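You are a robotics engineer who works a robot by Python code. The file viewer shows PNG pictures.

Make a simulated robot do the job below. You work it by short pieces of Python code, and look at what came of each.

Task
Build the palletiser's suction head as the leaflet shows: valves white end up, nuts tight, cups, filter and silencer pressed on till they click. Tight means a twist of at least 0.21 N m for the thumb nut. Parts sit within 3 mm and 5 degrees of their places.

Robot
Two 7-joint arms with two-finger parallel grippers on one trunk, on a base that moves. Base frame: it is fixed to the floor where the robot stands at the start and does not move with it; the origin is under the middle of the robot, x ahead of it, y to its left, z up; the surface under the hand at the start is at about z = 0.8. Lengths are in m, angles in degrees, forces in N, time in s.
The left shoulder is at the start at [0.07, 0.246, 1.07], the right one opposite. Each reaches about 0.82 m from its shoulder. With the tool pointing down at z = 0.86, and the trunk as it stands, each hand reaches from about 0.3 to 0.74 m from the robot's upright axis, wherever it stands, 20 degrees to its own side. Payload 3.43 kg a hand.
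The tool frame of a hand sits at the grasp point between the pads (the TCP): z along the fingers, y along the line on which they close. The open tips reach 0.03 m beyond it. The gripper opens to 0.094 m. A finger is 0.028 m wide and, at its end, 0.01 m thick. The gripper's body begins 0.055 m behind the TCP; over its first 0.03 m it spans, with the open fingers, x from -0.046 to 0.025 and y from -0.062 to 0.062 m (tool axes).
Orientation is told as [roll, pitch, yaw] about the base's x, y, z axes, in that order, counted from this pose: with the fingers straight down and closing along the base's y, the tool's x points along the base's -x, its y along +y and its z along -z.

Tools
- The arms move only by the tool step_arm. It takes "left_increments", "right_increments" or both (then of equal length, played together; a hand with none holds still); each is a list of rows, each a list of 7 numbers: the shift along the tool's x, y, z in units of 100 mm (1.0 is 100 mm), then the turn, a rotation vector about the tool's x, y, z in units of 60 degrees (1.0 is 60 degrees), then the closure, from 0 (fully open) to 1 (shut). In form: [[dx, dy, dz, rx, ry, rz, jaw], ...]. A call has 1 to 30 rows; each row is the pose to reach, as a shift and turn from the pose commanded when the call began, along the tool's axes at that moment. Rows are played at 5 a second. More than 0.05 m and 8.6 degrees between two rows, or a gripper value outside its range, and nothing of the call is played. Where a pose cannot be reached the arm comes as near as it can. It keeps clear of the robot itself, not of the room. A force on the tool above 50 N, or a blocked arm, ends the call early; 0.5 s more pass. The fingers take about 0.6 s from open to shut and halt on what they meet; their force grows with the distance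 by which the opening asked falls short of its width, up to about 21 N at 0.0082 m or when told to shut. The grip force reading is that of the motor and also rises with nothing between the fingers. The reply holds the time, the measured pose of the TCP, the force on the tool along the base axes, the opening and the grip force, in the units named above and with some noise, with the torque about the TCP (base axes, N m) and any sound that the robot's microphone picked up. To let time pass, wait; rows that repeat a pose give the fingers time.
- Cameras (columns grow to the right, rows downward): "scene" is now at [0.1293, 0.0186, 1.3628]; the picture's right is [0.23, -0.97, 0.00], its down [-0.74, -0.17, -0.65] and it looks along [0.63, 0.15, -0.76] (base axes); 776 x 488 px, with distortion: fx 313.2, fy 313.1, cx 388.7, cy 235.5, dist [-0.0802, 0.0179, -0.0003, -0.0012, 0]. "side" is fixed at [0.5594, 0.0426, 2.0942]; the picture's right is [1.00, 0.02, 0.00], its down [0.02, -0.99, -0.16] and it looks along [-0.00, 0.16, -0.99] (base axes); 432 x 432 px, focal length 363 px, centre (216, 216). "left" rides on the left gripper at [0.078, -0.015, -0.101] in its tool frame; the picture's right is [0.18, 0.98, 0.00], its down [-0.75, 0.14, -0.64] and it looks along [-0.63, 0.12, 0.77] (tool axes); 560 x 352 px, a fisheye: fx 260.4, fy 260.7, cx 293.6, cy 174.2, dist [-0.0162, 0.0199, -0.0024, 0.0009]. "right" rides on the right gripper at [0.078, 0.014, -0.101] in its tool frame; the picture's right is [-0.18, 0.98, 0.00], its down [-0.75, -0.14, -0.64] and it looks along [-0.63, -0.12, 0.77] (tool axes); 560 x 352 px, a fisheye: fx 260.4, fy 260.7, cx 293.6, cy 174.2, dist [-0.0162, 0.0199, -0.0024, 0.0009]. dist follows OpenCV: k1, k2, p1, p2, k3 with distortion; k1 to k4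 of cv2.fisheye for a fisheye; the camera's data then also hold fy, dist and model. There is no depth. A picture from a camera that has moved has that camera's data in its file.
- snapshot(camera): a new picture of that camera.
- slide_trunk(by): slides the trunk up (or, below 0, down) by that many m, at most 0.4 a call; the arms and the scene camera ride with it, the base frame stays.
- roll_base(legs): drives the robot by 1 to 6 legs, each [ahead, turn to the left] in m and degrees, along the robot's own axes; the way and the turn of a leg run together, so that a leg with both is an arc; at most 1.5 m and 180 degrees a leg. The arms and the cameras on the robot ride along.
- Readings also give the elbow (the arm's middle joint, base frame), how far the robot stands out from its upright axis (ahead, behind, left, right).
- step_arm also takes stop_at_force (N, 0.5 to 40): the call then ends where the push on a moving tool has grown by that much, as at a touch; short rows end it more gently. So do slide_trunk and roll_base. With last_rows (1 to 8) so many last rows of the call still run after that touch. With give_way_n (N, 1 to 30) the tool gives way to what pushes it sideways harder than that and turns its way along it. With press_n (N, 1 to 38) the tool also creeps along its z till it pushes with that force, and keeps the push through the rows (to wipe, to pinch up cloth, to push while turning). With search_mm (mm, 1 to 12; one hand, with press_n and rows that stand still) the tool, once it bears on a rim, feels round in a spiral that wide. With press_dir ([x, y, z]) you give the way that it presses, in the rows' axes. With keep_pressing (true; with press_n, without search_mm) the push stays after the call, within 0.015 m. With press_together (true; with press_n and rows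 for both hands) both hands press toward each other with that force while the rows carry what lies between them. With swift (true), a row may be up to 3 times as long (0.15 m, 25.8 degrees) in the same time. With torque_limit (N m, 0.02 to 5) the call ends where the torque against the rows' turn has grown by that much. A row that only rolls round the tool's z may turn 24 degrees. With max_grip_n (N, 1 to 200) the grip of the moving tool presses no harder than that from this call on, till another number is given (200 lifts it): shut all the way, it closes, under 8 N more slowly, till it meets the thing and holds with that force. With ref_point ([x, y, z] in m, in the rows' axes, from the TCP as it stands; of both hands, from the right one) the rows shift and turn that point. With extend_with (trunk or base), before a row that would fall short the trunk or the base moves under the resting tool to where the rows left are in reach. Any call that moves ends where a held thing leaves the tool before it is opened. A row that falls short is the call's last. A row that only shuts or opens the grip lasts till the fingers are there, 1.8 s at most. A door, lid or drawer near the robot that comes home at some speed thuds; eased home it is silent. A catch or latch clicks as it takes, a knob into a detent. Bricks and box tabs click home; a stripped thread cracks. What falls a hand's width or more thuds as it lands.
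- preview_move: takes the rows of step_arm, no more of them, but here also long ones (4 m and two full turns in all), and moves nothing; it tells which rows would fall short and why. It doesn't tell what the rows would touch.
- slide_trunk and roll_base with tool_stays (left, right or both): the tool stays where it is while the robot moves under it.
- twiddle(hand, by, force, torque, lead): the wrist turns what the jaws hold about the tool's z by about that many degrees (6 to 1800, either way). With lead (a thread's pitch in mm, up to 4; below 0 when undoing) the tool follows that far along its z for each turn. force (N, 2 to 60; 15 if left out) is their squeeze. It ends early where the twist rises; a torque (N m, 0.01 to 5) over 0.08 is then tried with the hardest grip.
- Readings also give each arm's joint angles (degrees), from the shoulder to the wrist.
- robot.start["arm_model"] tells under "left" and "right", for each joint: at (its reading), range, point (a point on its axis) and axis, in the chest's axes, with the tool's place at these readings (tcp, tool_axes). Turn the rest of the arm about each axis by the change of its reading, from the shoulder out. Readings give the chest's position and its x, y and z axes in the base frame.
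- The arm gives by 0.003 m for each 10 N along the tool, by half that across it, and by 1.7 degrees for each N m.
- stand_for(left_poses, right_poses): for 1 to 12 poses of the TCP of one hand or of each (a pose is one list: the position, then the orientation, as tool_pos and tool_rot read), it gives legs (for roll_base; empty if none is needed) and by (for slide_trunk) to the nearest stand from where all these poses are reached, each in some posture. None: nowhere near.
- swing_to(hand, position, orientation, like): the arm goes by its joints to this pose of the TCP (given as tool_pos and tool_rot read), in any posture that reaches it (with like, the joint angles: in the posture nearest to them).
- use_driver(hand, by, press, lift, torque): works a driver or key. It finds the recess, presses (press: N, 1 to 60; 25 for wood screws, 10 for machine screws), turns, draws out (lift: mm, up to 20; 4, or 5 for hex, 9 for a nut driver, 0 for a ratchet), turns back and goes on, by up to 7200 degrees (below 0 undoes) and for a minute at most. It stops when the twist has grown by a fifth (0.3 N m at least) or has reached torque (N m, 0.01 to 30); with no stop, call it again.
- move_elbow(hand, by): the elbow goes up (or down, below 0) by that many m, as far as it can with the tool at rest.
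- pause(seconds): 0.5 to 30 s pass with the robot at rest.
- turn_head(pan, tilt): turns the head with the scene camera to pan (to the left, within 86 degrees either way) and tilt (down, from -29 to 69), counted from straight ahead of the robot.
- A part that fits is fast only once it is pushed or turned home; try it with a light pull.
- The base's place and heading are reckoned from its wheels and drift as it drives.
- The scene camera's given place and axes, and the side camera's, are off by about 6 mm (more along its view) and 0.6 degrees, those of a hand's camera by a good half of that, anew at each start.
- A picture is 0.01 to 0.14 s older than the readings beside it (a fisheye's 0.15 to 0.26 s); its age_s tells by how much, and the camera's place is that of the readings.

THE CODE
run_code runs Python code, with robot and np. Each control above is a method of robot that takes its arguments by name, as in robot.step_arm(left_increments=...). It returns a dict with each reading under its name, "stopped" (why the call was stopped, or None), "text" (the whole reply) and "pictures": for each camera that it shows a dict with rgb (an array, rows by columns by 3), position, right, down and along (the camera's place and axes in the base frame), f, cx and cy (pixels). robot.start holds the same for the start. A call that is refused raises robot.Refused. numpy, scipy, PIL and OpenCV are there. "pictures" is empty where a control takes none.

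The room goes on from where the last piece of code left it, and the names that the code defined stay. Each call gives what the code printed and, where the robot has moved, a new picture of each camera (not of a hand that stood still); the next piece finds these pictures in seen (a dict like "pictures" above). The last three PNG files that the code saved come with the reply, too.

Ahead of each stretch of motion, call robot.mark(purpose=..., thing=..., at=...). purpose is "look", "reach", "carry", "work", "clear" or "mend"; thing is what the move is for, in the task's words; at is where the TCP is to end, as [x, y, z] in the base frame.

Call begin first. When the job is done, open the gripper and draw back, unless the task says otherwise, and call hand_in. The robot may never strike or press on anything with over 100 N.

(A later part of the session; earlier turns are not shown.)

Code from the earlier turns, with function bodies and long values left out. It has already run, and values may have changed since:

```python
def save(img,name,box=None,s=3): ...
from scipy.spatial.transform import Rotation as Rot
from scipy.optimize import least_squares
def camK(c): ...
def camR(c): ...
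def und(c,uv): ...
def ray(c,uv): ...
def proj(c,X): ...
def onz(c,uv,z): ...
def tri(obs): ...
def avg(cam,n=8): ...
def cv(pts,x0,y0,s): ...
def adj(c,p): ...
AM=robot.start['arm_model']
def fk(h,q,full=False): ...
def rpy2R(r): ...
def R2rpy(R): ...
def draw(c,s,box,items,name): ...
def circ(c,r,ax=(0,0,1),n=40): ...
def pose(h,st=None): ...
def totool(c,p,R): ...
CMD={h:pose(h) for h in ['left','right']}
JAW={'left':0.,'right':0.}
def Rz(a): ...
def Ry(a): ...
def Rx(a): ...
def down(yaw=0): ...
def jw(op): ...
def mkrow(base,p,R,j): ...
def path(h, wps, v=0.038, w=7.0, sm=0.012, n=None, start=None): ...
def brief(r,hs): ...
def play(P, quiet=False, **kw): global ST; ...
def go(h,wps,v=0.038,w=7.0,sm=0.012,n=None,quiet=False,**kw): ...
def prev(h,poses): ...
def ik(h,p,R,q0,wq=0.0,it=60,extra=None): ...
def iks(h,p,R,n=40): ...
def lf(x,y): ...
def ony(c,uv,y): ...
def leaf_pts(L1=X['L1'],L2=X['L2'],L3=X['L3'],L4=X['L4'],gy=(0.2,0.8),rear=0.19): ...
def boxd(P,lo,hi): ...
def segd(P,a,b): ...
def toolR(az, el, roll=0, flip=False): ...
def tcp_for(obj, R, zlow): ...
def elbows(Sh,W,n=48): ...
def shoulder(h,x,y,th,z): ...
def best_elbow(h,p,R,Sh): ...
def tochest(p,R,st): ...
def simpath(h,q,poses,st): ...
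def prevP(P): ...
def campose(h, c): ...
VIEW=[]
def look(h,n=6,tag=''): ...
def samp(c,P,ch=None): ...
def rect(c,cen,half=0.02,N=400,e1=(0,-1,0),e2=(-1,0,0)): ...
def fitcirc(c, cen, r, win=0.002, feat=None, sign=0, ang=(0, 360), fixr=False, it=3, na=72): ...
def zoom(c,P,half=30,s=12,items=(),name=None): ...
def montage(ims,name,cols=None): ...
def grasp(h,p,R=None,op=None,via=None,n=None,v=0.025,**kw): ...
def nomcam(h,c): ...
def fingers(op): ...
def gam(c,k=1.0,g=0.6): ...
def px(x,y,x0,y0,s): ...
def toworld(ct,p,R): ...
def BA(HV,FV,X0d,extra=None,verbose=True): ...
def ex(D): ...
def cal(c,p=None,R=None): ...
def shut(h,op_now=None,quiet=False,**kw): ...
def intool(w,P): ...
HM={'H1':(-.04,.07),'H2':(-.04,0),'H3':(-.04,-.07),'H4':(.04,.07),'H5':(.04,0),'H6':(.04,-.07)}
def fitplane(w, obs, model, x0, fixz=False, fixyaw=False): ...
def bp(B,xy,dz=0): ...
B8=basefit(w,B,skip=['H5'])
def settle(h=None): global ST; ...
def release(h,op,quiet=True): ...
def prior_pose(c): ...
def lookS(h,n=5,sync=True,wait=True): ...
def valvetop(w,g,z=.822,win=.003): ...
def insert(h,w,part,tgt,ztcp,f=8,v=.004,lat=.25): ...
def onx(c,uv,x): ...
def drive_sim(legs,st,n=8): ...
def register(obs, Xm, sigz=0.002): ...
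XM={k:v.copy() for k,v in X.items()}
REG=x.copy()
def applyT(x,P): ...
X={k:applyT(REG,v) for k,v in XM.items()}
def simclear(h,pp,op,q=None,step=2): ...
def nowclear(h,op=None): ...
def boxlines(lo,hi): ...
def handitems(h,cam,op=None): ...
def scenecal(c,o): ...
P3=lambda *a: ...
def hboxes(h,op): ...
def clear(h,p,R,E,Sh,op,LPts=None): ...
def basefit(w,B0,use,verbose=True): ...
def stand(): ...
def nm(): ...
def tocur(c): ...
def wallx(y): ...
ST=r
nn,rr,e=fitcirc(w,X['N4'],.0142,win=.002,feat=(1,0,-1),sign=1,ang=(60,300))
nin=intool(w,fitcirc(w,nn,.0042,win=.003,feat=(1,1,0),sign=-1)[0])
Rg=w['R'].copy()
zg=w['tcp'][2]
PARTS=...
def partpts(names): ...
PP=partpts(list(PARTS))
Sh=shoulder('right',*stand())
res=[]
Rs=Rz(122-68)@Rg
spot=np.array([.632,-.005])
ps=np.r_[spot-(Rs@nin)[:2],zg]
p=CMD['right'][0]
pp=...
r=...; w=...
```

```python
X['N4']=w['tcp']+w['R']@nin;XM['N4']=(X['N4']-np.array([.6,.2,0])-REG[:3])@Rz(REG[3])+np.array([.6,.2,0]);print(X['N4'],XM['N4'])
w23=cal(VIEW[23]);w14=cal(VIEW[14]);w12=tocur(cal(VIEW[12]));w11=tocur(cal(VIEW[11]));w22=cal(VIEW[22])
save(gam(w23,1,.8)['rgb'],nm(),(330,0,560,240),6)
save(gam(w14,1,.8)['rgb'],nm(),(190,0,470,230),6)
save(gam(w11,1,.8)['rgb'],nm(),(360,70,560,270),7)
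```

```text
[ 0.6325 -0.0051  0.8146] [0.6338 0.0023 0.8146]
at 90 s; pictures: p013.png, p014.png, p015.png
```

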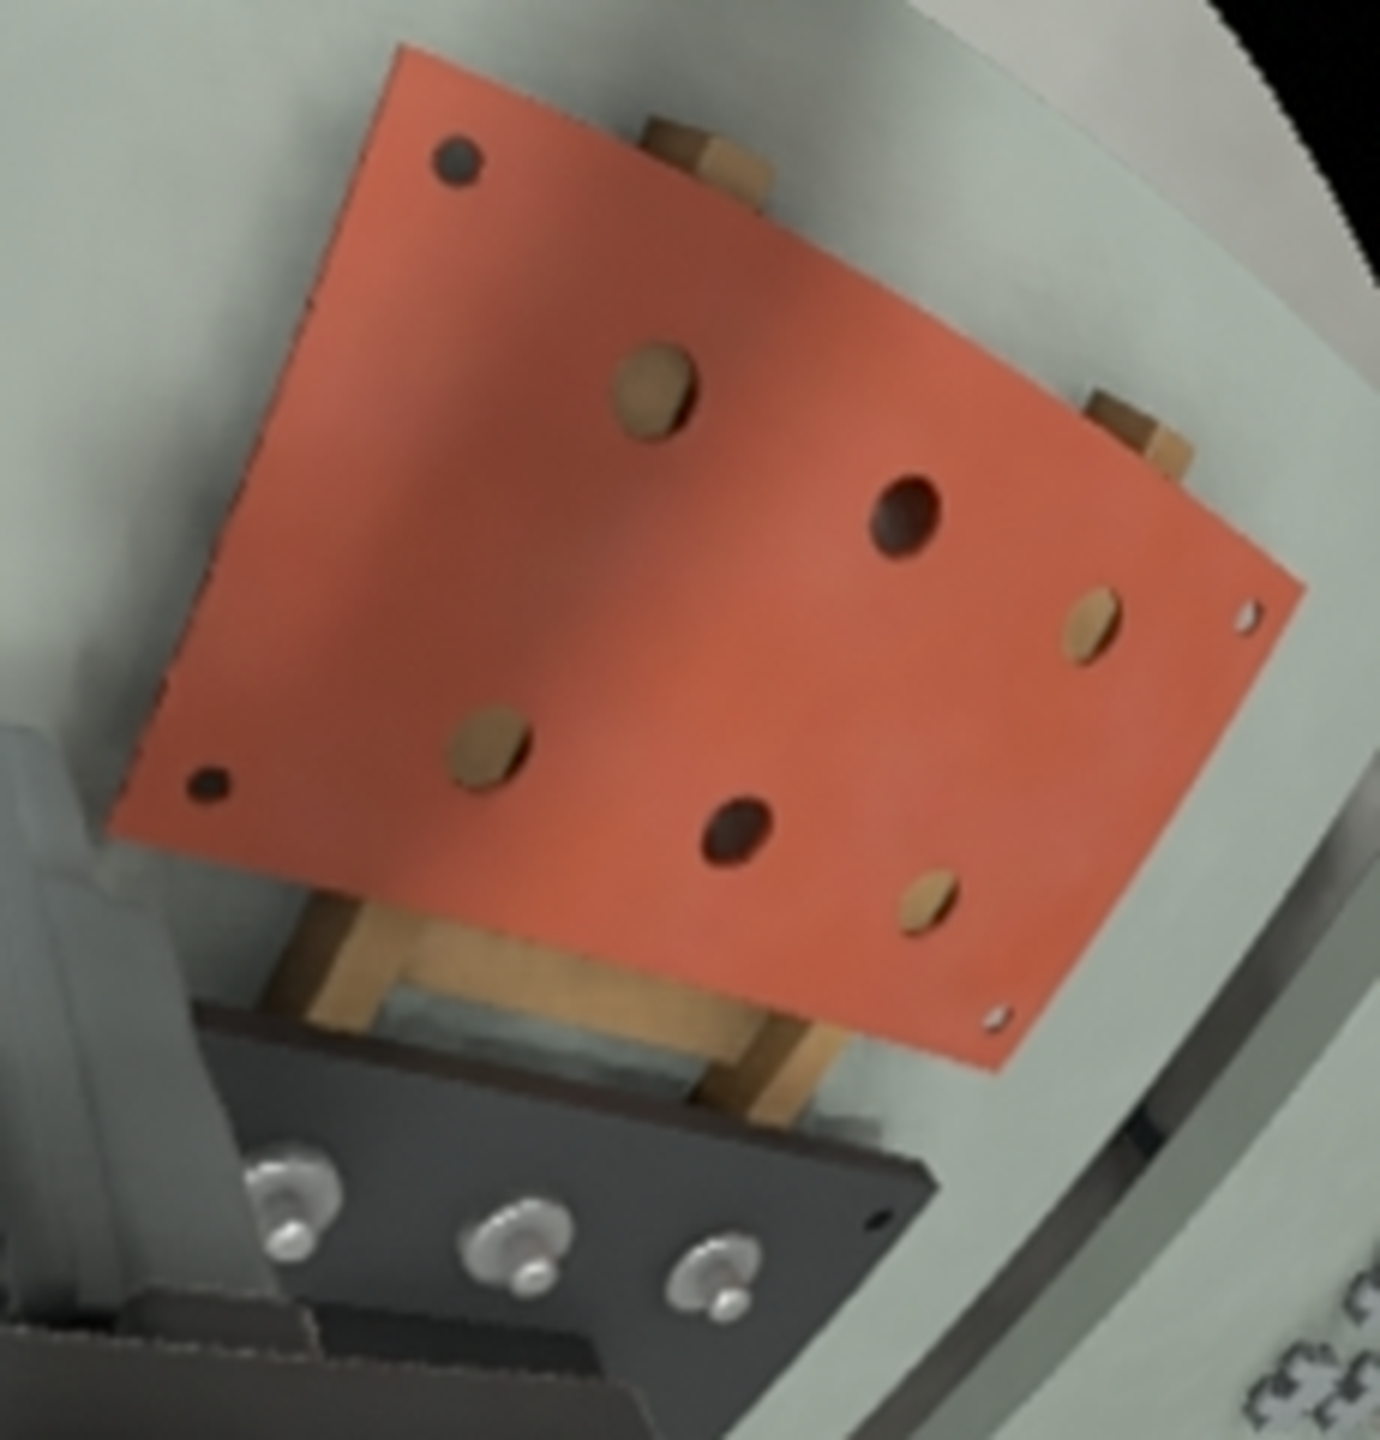

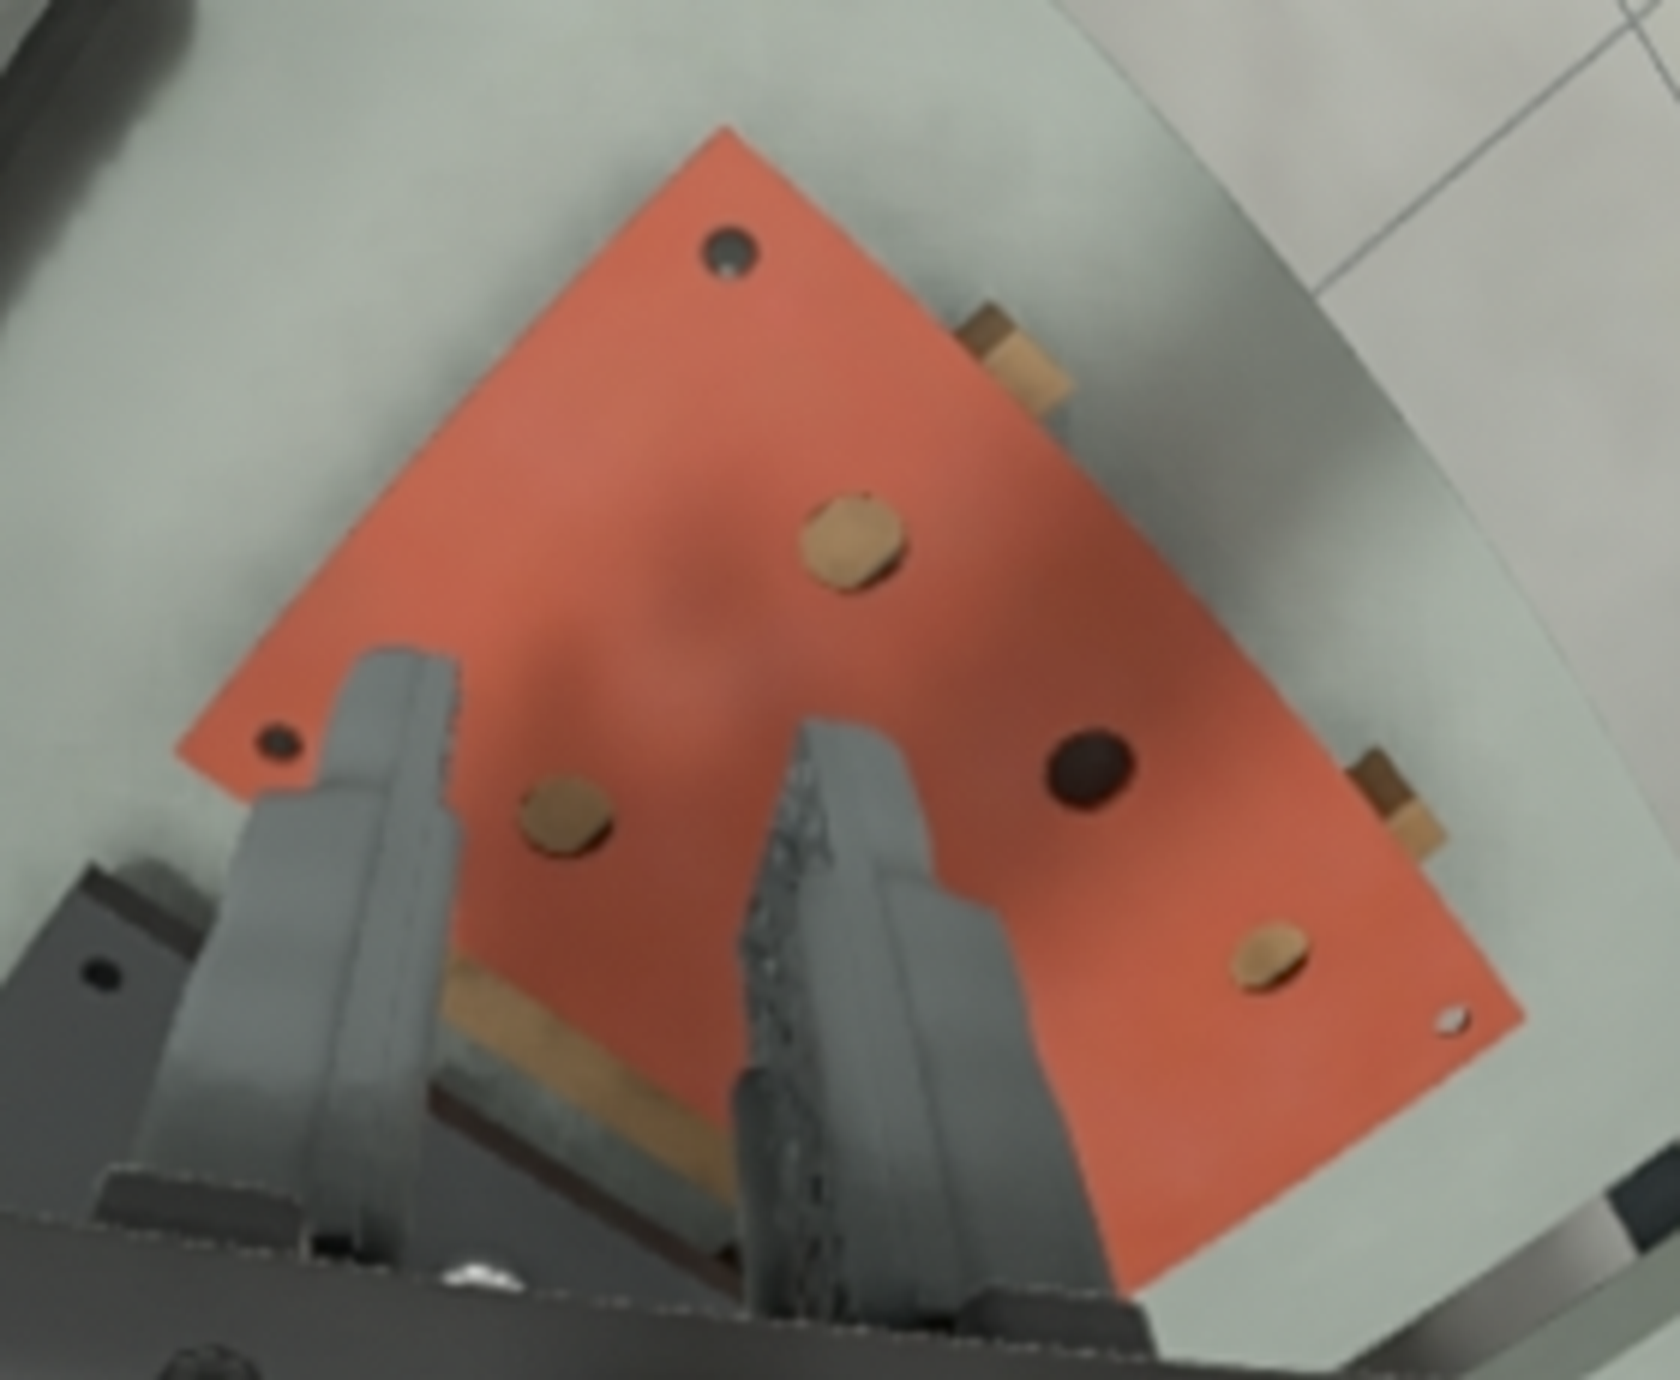

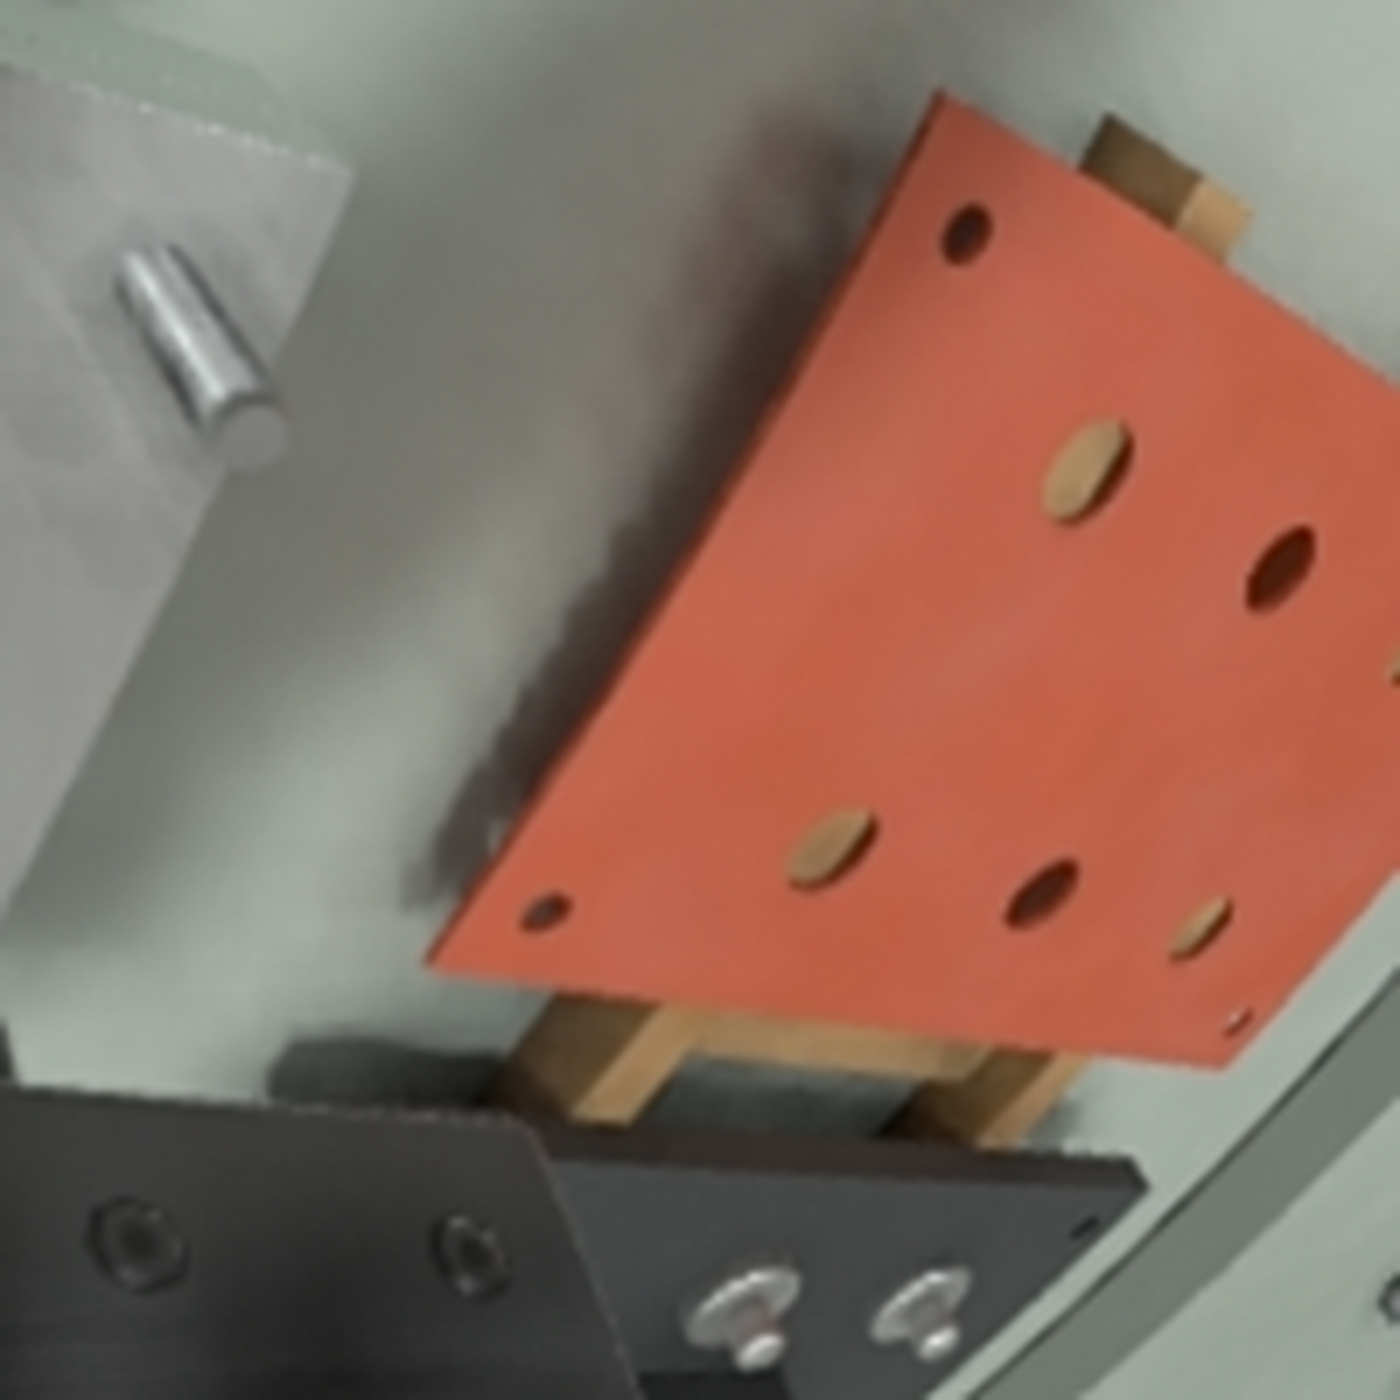

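```python
GM=dict(HM);SX,SY=.064,.124
def fitsheet(w,cl,x0,zfix=False):
    obs={n:onz(w,uv,x0[2])[0] for n,uv in cl.items()};return fitplane(w,obs,GM,x0,fixz=zfix)
GM.update(c1=(-.08,.14),c2=(.08,.14),c3=(-.08,-.14),c4=(.08,-.14))
G0=np.array([.5,.725,.823,-2.3])
cl=cv(dict(c3=(401,43),c1=(1307,588),c4=(106,836),c2=(998,1074),H3=(654,391),H2=(905,516),H1=(1093,625),H6=(489,747),H5=(737,831),H4=(928,902)),330,0,6)
G23,rs=fitsheet(w23,cl,G0);print(G23,rs)
cl14=cv(dict(c3=(725,124),c1=(1527,1018),c4=(174,750),H3=(854,541),H2=(1090,769),H1=(1270,957),H6=(566,816)),190,0,6)
G14,rs=fitsheet(w14,cl14,G0);print(G14,rs)
cl11=cv(dict(c3=(945,91),c4=(428,966),c2=(1228,1070),H3=(1088,471),H2=(1280,569),H6=(833,848),H5=(1042,894),H4=(1202,929)),360,70,7)
G11,rs=fitsheet(w11,cl11,G0);print(G11,rs)
def inB(Bq,P): return Rz(-Bq[3])@(np.asarray(P)-Bq[:3])
for w_,G_,uvs in [(w23,G23,[px(457,161,330,0,6),px(208,785,330,0,6),px(1249,617,330,0,6),px(997,1018,330,0,6)]),(w14,G14,[px(730,252,190,0,6),px(279,743,190,0,6)])]:
    for uv in uvs:
        ce,rr,e=fitcirc(w_,onz(w_,uv,G_[2])[0],.005,win=.002,feat=(1,0,0),sign=-1);print('corner hole',inB(G_,ce),rr,e)
    ce,rr,e=fitcirc(w_,bp(G_,HM['H2']),.009,win=.002,feat=(1,0,0),sign=-1);print('big hole',inB(G_,ce),rr)
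print('battens',tri([(w23,px(708,134,330,0,6)),(w14,px(1018,330,190,0,6)),(w11,px(1201,176,360,70,7))]),tri([(w23,px(652,115,330,0,6)),(w14,px(992,300,190,0,6)),(w11,px(1110,112,360,70,7))]),tri([(w23,px(1162,423,330,0,6)),(w14,px(1416,795,190,0,6))]))
print('table edge',onz(w23,[px(910,0,330,0,6),px(1379,392,330,0,6)],.7995),onz(w14,[px(1055,0,190,0,6),px(1313,300,190,0,6),px(1679,840,190,0,6)],.7995))
# studs
w6=cal(VIEW[8]);B8v=B8
for w_,Bq,nme in [(w6,B8,'v8')]:
    ims=[]
    for sx,sy in [(1,1),(1,-1),(-1,1)]:
        b0=bp(Bq,(sx*SX,sy*SY));ims.append(zoom(gam(w_),b0+[0,0,.015],26,11,[(circ(b0,.004),(255,0,0),'l'),(circ(b0+[0,0,.03],.004),(255,0,0),'l')])[0])
    montage(ims,nm())
```

```text
[ 0.502   0.7223  0.826  -1.9645] [ 0.15 -0.18  0.07 -0.49  0.12 -0.16 -0.08 -0.08  0.1  -0.01 -0.06  0.14 -0.19  0.09 -0.07  0.34 -0.16  0.12 -0.03  0.1 ]
[ 0.501   0.7224  0.8248 -2.1278] [ 0.07 -0.13  0.03 -0.09 -0.08  0.09  0.    0.18 -0.1  -0.05 -0.15  0.02  0.18 -0.05]
[ 0.5007  0.7227  0.8259 -1.9137] [ 0.12  0.13 -0.2   0.17 -0.4  -0.15  0.06  0.06  0.1  -0.15  0.   -0.06  0.16 -0.13  0.01 -0.08]
corner hole [-0.0641 -0.1236  0.    ] 0.004558213868957293 8.263411530708125e-05
corner hole [ 0.0641 -0.124   0.    ] 0.004288696658961269 0.00014649030249277767
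corner hole [-0.0635  0.1244  0.    ] 0.005261814735535141 6.961187033923573e-05
corner hole [0.0641 0.1251 0.    ] 0.0048978738339583855 7.955317483399978e-05
big hole [-0.04    0.0005  0.    ] 0.009445275426880381
corner hole [-0.0637 -0.1237  0.    ] 0.0046888102911151405 5.1182141909738916e-05
corner hole [ 0.0646 -0.124   0.    ] 0.004336949274917718 0.0001794108998115104
big hole [-0.0399  0.0004  0.    ] 0.009423178225609391
battens (array([0.4093, 0.6483, 0.8216]), array([ 0.5, -0.7, -0.2,  0.2, -0.5,  0.3])) (array([0.4089, 0.6483, 0.7993]), array([ 0.2, -0.7, -0.1,  0.3, -0.3,  0.3])) (array([0.4142, 0.7836, 0.8265]), array([ 0. , -0.6, -0.3,  0.5]))
table edge [[0.3616 0.6967 0.7995]
 [0.3691 0.894  0.7995]] [[0.3579 0.6156 0.7995]
 [0.361  0.6938 0.7995]
 [0.3649 0.8777 0.7995]]
at 90 s; pictures: p016.png
```

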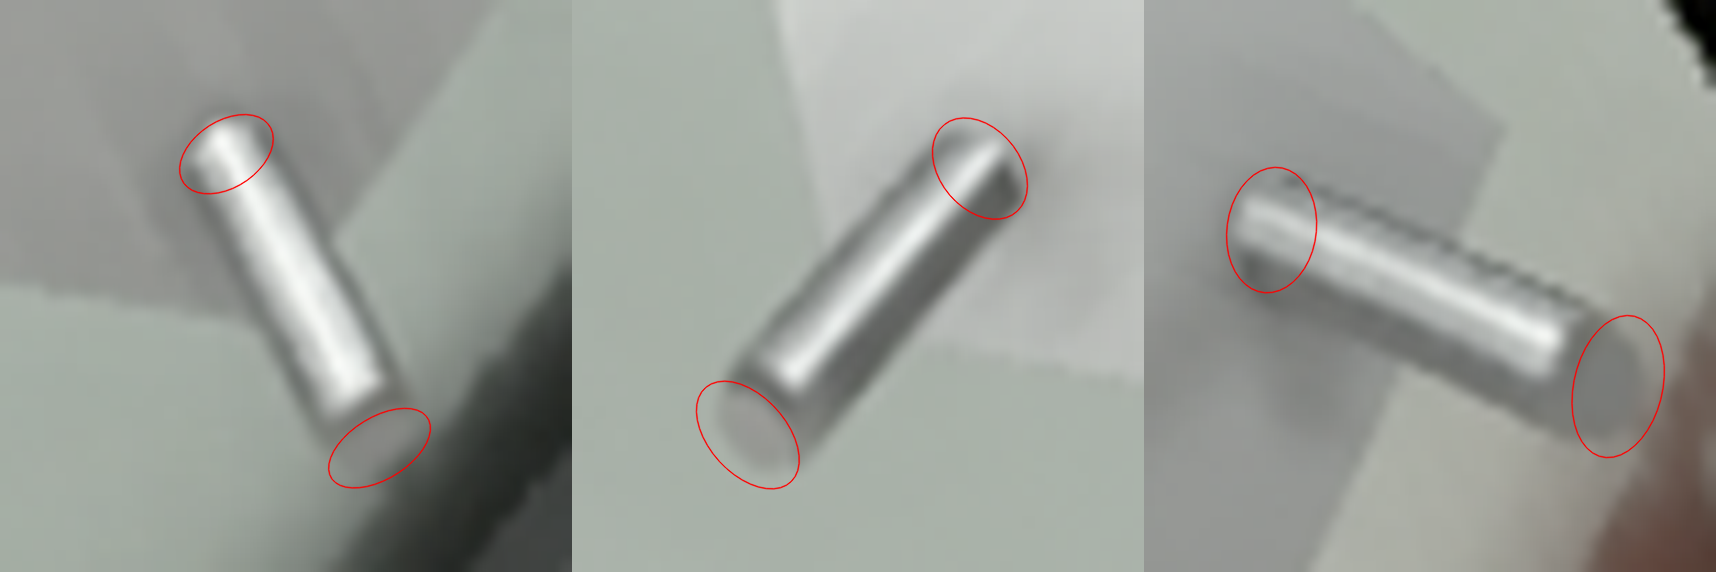

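```python
def levelR(az,side,el=0):
    # fingers level along az, closing upright; side=+1: camera to the left of the fingers
    z=np.array([np.cos(np.radians(az))*np.cos(np.radians(el)),np.sin(np.radians(az))*np.cos(np.radians(el)),-np.sin(np.radians(el))]);x=side*np.array([-np.sin(np.radians(az)),np.cos(np.radians(az)),0.])
    return np.stack([x,np.cross(z,x),z],1)
qL=ST['left_joint angles']
for Wst in [(.11,.30,0,1.24),(.11,.30,0,1.17),(.05,.30,0,1.2)]:
  for sd_ in (1,-1):
    Rg_=levelR(-1,sd_);JAW_=JAW['left']
    pp=path('left',[([.42,.70,1.0],Rot.from_rotvec(Rot.from_matrix(Rg_@down().T).as_rotvec()*.5).as_matrix()@down()),([.36,.728,.86],Rg_),([.36,.728,.8245],Rg_),([.40,.728,.8245],Rg_),([.40,.728,.92],Rg_),([.423,.348,.92],Rg_),([.423,.348,.88],Rg_),([.38,.348,.88],Rg_)],v=.03,sm=0,start=(np.array([Wst[0]+.42,Wst[1]+.32,1.15]),down()))
    q0,e=ik('left',*tochest(pp[0][0],pp[0][1],Wst),qL)
    o=simpath('left',q0,pp,Wst);print(Wst,sd_,'max err',round(max(e for _,e in o),4))
    for i in [0,len(pp)//3,len(pp)//2,len(pp)-3,len(pp)-1]:
        q=o[i][0];print('   ',np.round(pp[i][0],3),np.round(q),np.round(fk('left',q,True)[2][3]+[Wst[0],Wst[1],Wst[3]],3))
```

```text
(0.11, 0.3, 0, 1.24) 1 max err 0.0675
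    [0.526 0.623 1.144] [ 149.   73.   43.  121.  -38. -111.   76.] [0.251 0.818 1.316]
    [0.388 0.715 0.925] [  97.  147.   36.  132. -164.    5.  -42.] [-0.048  0.719  1.187]
    [0.4   0.728 0.838] [ 120.  137.    2.  101. -149.   59. -113.] [0.013 0.746 1.109]
    [0.417 0.348 0.88 ] [ 159.  147.  -60.  111. -126.   69. -172.] [0.103 0.682 0.995]
    [0.38  0.348 0.88 ] [ 153.  147.  -59.  112. -132.   71. -172.] [0.075 0.683 1.005]
(0.11, 0.3, 0, 1.24) -1 max err 0.0141
    [0.526 0.623 1.144] [ 149.   75.   43.  120.  -37. -111.   77.] [0.248 0.82  1.31 ]
    [0.387 0.715 0.924] [ 97. 147.  35. 126.   6. -28. -55.] [-0.049  0.718  1.188]
    [0.4   0.728 0.84 ] [121. 146.   8. 102.  48. -53. -75.] [-0.008  0.714  1.095]
    [0.417 0.348 0.88 ] [ 170.  147.  -72.  112.  112.  -85. -143.] [0.144 0.68  0.984]
    [0.38  0.348 0.88 ] [ 170.  147.  -78.  112.  113.  -94. -139.] [0.141 0.68  0.984]
(0.11, 0.3, 0, 1.17) 1 max err 0.0894
    [0.526 0.623 1.144] [ 156.   69.   45.  115.  -25. -121.   79.] [0.25  0.808 1.276]
    [0.388 0.715 0.925] [  89.  147.   51.  144. -164.   -8.  -24.] [-0.051  0.723  1.156]
    [0.4   0.728 0.838] [ 105.  137.   16.  116. -143.   53. -113.] [-0.011  0.751  1.09 ]
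    [0.417 0.348 0.88 ] [ 148.  147.  -51.  124. -128.   59. -172.] [0.062 0.685 0.943]
    [0.38  0.348 0.88 ] [ 141.  147.  -51.  125. -135.   61. -172.] [0.034 0.685 0.96 ]
(0.11, 0.3, 0, 1.17) -1 max err 0.0038
    [0.526 0.623 1.144] [ 156.   70.   44.  115.  -24. -120.   80.] [0.247 0.811 1.271]
    [0.387 0.715 0.924] [ 81. 147.  50. 137.  19. -27. -59.] [-0.05   0.723  1.187]
    [0.4   0.728 0.84 ] [107. 144.  19. 117.  52. -47. -79.] [-0.031  0.723  1.074]
    [0.417 0.348 0.88 ] [ 170.  147.  -73.  124.  115.  -88. -154.] [0.144 0.68  0.914]
    [0.38  0.348 0.88 ] [ 168.  147.  -78.  124.  113.  -94. -151.] [0.134 0.68  0.916]
(0.05, 0.3, 0, 1.2) 1 max err 0.0548
    [0.468 0.623 1.144] [ 153.   70.   44.  118.  -31. -116.   78.] [0.192 0.812 1.294]
    [0.388 0.715 0.925] [ 109.  147.   37.  141. -164.  -21.  -28.] [-0.093  0.719  1.103]
    [0.4   0.728 0.838] [ 122.  134.    7.  108. -139.   47. -113.] [-0.033  0.756  1.068]
    [0.417 0.348 0.88 ] [ 165.  147.  -56.  114. -118.   62. -172.] [0.071 0.683 0.948]
    [0.38  0.348 0.88 ] [ 157.  147.  -54.  117. -124.   63. -172.] [0.037 0.684 0.957]
(0.05, 0.3, 0, 1.2) -1 max err 0.0215
    [0.468 0.623 1.144] [ 153.   72.   44.  117.  -30. -115.   79.] [0.189 0.815 1.288]
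    [0.387 0.715 0.924] [107. 147.  39. 130. -32. -20. -16.] [-0.095  0.72   1.11 ]
    [0.4   0.728 0.84 ] [124. 145.  13. 108.  46. -39. -79.] [-0.057  0.717  1.044]
    [0.417 0.348 0.88 ] [ 170.  147.  -63.  119.  114.  -73. -154.] [0.089 0.682 0.944]
    [0.38  0.348 0.88 ] [ 170.  147.  -69.  119.  114.  -82. -151.] [0.086 0.681 0.944]
at 90 s; pictures: none, as the robot has not moved
```

```python
def margin(h,q):
    lo,hi=np.array(AM[h]['range']).T;return float(np.min(np.minimum(q-lo,hi-q)))
def chestclear(h,q):
    p,R,pts,_,_=fk(h,q,True);E,W=pts[3],pts[5]
    S=np.vstack([np.linspace(E,W,10),np.linspace(W,p-.06*R[:,2],4)])
    d=min((boxd(S,np.array([-.13,-.168,-.165]),np.array([.13,.168,.08]))).min()-.045,(boxd(S,np.array([-.25,-.13,-1]),np.array([-.05,.13,.0]))).min()-.045);return float(d)
for Wst in [(.11,.30,0,1.24),(.11,.30,0,1.16),(.03,.30,0,1.16),(.03,.30,0,1.08)]:
  for sd_ in (1,-1):
    Rg_=levelR(-1,sd_)
    pp=path('left',[([.40,.728,.8245],Rg_),([.40,.728,.92],Rg_),([.423,.348,.92],Rg_),([.423,.348,.88],Rg_),([.38,.348,.88],Rg_)],v=.04,sm=0,start=(np.array([.36,.728,.8245]),Rg_))
    best=[]
    for q0 in iks('left',*tochest([.36,.728,.8245],Rg_,Wst),30):
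        o=simpath('left',q0,pp,Wst)
        if max(e for _,e in o)>1e-3: continue
        best.append((min(min(margin('left',q) for q,_ in o),30)/30*.05+min(min(chestclear('left',q) for q,_ in o),.05),min(margin('left',q) for q,_ in o),min(chestclear('left',q) for q,_ in o),min(abs(q[5]) for q,_ in o),np.round(q0),np.round(o[-1][0])))
    best.sort(key=lambda a:-a[0]);print(Wst,sd_)
    for b_ in best[:3]: print('   ',np.round(b_[1:4],3),b_[4],b_[5])
```

```text
(0.11, 0.3, 0, 1.24) 1
    [ 14.577   0.082 101.234] [   9.   77.   78.   98.  128. -114.  107.] [  10.   31.   82.  110.  135. -116.   51.]
    [ 14.575   0.083 100.69 ] [  -5.   77.   94.   98.  123. -110.  105.] [   0.   32.   91.  110.  124. -106.   46.]
    [ 0.05   0.002 46.112] [ -30.   75.  123.   98. -130.  102. -142.] [ -46.   11.  138.  110. -148.   57. -168.]
(0.11, 0.3, 0, 1.24) -1
    [14.604  0.079 99.86 ] [  25.   76.   59.   98. -126.  119.   29.] [  18.   30.   74.  110. -122.  126.  -31.]
    [14.603  0.077 95.365] [  -8.   77.   97.   98. -128.  109.   34.] [  -6.   31.   98.  110. -124.  100.  -19.]
    [ 5.655  0.052 76.89 ] [-39.  73. 134.  98. 110. -99. -80.] [ -23.   27.  115.  110.   98.  -82. -142.]
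(0.11, 0.3, 0, 1.16) 1
(0.11, 0.3, 0, 1.16) -1
(0.03, 0.3, 0, 1.16) 1
    [  0.048   0.053 157.115] [  89.   42.  -15.  114. -154. -164.  157.] [  60.   21.   53.  123. -148. -164.   95.]
    [  0.048   0.053 152.187] [  90.   44.  -14.  114. -161. -159.  151.] [  60.   21.   53.  123. -148. -164.   95.]
    [ 0.    0.05 69.41] [ 52.  91.  50. 114. 121. -93.  94.] [  33.   33.   77.  123.  158. -122.   48.]
(0.03, 0.3, 0, 1.16) -1
    [ 3.311  0.051 64.921] [  63.   92.   40.  114. -115.   93.   39.] [  47.   28.   64.  123. -108.  139.  -42.]
    [  0.048   0.053 150.021] [  91.   45.  -14.  114. -164. -156.  -32.] [  60.   21.   53.  123. -148. -164.  -85.]
    [  0.048   0.053 154.315] [  90.   43.  -15.  114. -158. -161.  -27.] [  60.   21.   53.  123. -148. -164.  -85.]
(0.03, 0.3, 0, 1.08) 1
(0.03, 0.3, 0, 1.08) -1
at 90 s; pictures: none, as the robot has not moved
```

```python
st=stand();o0=ST['robot x, y, heading'];Wt=applyT(REG,[.11,.30,0]);print(Wt)
def solve_legs(th1,a1,a3):
    def f(v):
        lg=[[a1+v[1],th1-o0[2]],[v[0],0],[a3,-1.0-th1]];e=drive_sim(lg,o0,1)[-1];return [e[0]-Wt[0],e[1]-Wt[1]]
    v=least_squares(f,[-.2,0]).x;return [[round(a1+v[1],3),round(th1-o0[2],1)],[round(v[0],3),0],[a3,round(-1.0-th1,1)]]
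for th1 in (-65,-75,-85): print(solve_legs(th1,-.1,-.05))
legs=solve_legs(-80,-.1,-.03);print(legs)
Rp=down(29-70);pk=Rz(st[2])@np.array([.33,-.40,0])+[st[0],st[1],.95];p=CMD['right'][0]
JAW_=JAW['right'];JAW['right']=jw(.044)
pp=path('right',[(p+[.008,-.012,.04],Rs),([.70,-.10,.93],Rot.from_rotvec(Rot.from_matrix(Rp@Rs.T).as_rotvec()*.5).as_matrix()@Rs),(pk,Rp,jw(.034))],v=.036,sm=.012)
JAW['right']=JAW_
q=simclear('right',pp,.04,step=3);prevP({'right':pp})
ER=fk('right',q,True)[2][3]
for s in drive_sim(legs,o0,4):
    o=[]
    for h in ['left','right']:
        pc,Rc=tochest(*(CMD[h] if h=='left' else (pk,Rp)),st);Ec=ER if h=='right' else tochest(ST['left_elbow'],np.eye(3),st)[0]
        c0=np.array([s[0],s[1],st[3]]);c=clear(h,Rz(s[2])@pc+c0,Rz(s[2])@Rc,Rz(s[2])@Ec+c0,shoulder(h,*s,st[3]),.035);k=min(c,key=c.get);o.append((np.round(Rz(s[2])@pc+c0,2),k,round(float(c[k]),3)))
    col=max((Rz(s[2])@[-.05,y_,0])[0]+s[0] for y_ in (-.13,.13));col=max(col,max((Rz(s[2])@[-.27,y_,0])[0]+s[0] for y_ in (-.15,.15)))
    print(np.round(s,3),o,round(col,3))
```

```text
[0.1142 0.3022 0.    ]
[[np.float64(-0.043), -94.0], [np.float64(-0.27), 0], [-0.05, 64.0]]
[[np.float64(-0.12), -104.0], [np.float64(-0.22), 0], [-0.05, 74.0]]
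[[np.float64(-0.189), -114.0], [np.float64(-0.177), 0], [-0.05, 84.0]]
[[np.float64(-0.173), -109.0], [np.float64(-0.204), 0], [-0.03, 79.0]]
0 [ 0.645 -0.025  0.842] [  89.  106.   61.  137.  121.   62. -112.] 0.0 [ 0.572 -0.435  1.054] [('bulge_tab', 0.027), ('rail_leaf', 0.027), ('fing_tab', 0.029)]
3 [ 0.673 -0.063  0.897] [  92.  112.   79.  139.  107.   82. -105.] 0.0 [ 0.545 -0.443  1.059] [('fing_leaf', 0.055), ('rail_leaf', 0.056), ('tip_leaf', 0.059)]
6 [ 0.707 -0.106  0.932] [  92.  110.   95.  138.   89.  103. -107.] 0.0 [ 0.554 -0.441  1.068] [('tip_leaf', 0.059), ('fing_leaf', 0.066), ('rail_leaf', 0.079)]
9 [ 0.761 -0.149  0.945] [  87.  105.  106.  133.   68.  118. -118.] 0.0 [ 0.577 -0.433  1.078] [('tip_leaf', 0.073), ('fing_leaf', 0.075), ('rail_leaf', 0.08)]
11 [ 0.783 -0.167  0.95 ] [  84.  104.  109.  132.   58.  123. -124.] 0.0 [ 0.584 -0.431  1.081] [('rail_leaf', 0.081), ('body_leaf', 0.086), ('fing_leaf', 0.087)]
every row is in reach
[0.263 0.009 1.75 ] [(array([0.67, 0.34, 0.98]), 'tip_leaf', 0.111), (array([ 0.61, -0.38,  0.95]), 'fing_tab', 0.151)] 0.217
[  0.221   0.017 -25.5  ] [(array([0.73, 0.12, 0.98]), 'tip_leaf', 0.045), (array([ 0.35, -0.49,  0.95]), 'fing_tab', 0.151)] 0.232
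[  0.188   0.044 -52.75 ] [(array([ 0.69, -0.1 ,  0.98]), 'tip_leaf', 0.087), (array([ 0.07, -0.46,  0.95]), 'fing_tab', 0.151)] 0.261
[  0.171   0.084 -80.   ] [(array([ 0.55, -0.27,  0.98]), 'ua_leaf', 0.126), (array([-0.17, -0.31,  0.95]), 'fing_tab', 0.151)] 0.29
[  0.162   0.134 -80.   ] [(array([ 0.54, -0.22,  0.98]), 'ua_leaf', 0.135), (array([-0.17, -0.26,  0.95]), 'fing_tab', 0.151)] 0.281
[  0.153   0.184 -80.   ] [(array([ 0.54, -0.17,  0.98]), 'ua_leaf', 0.144), (array([-0.18, -0.21,  0.95]), 'fing_tab', 0.151)] 0.272
[  0.144   0.234 -80.   ] [(array([ 0.53, -0.12,  0.98]), 'ua_leaf', 0.154), (array([-0.19, -0.16,  0.95]), 'fing_tab', 0.151)] 0.263
[  0.135   0.285 -80.   ] [(array([ 0.52, -0.07,  0.98]), 'ua_leaf', 0.163), (array([-0.2 , -0.11,  0.95]), 'fing_tab', 0.151)] 0.255
[  0.133   0.292 -60.25 ] [(array([0.61, 0.09, 0.98]), 'tip_leaf', 0.148), (array([-0.05, -0.19,  0.95]), 'fing_tab', 0.151)] 0.221
[  0.128   0.297 -40.5  ] [(array([0.65, 0.27, 0.98]), 'tip_leaf', 0.121), (array([ 0.12, -0.22,  0.95]), 'fing_tab', 0.151)] 0.174
[  0.122   0.301 -20.75 ] [(array([0.62, 0.45, 0.98]), 'tip_leaf', 0.167), (array([ 0.29, -0.19,  0.95]), 'fing_tab', 0.151)] 0.121
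[ 0.114  0.303 -1.   ] [(array([0.54, 0.61, 0.98]), 'fing_tab', 0.181), (array([ 0.44, -0.1 ,  0.95]), 'fing_tab', 0.151)] 0.066
at 90 s; pictures: scene, side
```

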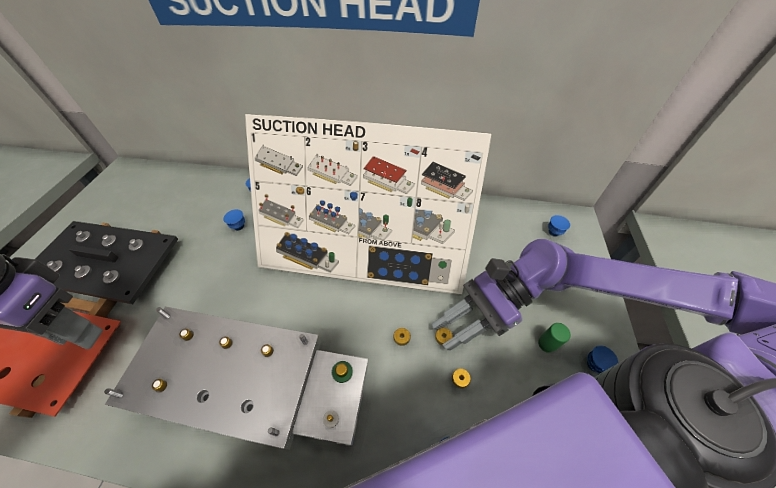

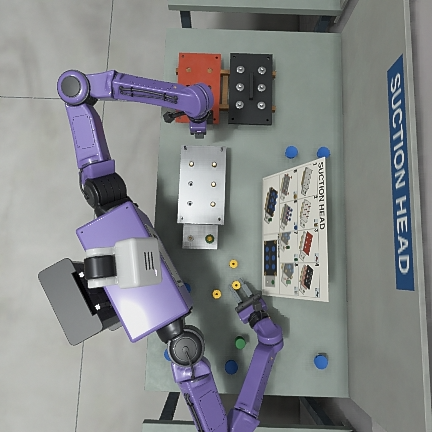

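```python
robot.mark(purpose='clear',thing='thumb nut',at=[float(v) for v in pk])
release('right',.044)
r=play({'right':pp})
robot.mark(purpose='reach',thing='valve',at=[.47,-.093,.84])
legs=[[float(a),float(b)] for a,b in legs]
r=robot.roll_base(legs=legs);ST=r;brief(r,['left','right']);print(r['robot x, y, heading'])
r=robot.turn_head(pan=0,tilt=58);ST=r
wr=lookS('right',wait=False);wl=lookS('left',wait=False)
save(gam(wr,1,.85)['rgb'],nm(),None,3);save(gam(wl,1,.85)['rgb'],nm(),None,3)
```

```text
right pos [ 0.7838 -0.1671  0.9486] rot [0.4, 0.3, -40.9] F [0.5, -0.6, -0.5] T [0.0, -0.02, -0.02] open 0.0348 0.1 q [87.2, 104.3, 106.4, 132.0, 57.2, 123.4, -124.2]
  t 93.9 chest [0.3012, 0.0223, 1.0685] stopped: None | right joints allow a turn about the tool's z of: [300.0, -50.0]
left pos [0.5233 0.6169 0.9802] rot [-0.2, 0.2, -29.5] F [-0.1, -0.9, 0.2] T [0.01, -0.02, 0.01] open 0.0315 0.0 q [145.3, 72.7, 47.4, 119.5, -34.5, -113.6, 49.7]
right pos [ 0.4321 -0.0994  0.9487] rot [0.3, 0.2, -70.3] F [-0.5, -0.2, 0.3] T [-0.02, 0.0, -0.01] open 0.0348 0.1 q [87.3, 104.2, 106.2, 132.0, 57.0, 123.4, -124.2]
  t 103.8 chest [0.1042, 0.3037, 1.0678] stopped: None | cut short: leg 1
[0.1073, 0.3044, -0.5]
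view 29 right cam-tcp [ 0.4319 -0.0985  0.9491] [  0.24   0.34 -70.35] cmd [ 0.7829 -0.1667  0.95  ] meas [ 0.4321 -0.0995  0.9487]
view 30 left cam-tcp [0.5238 0.6181 0.9809] [ -0.2    0.28 -29.49] cmd [0.5119 0.5007 0.9804] meas [0.5238 0.6167 0.98  ]
at 105 s; pictures: scene, right, left, side, p017.png, p018.png
```

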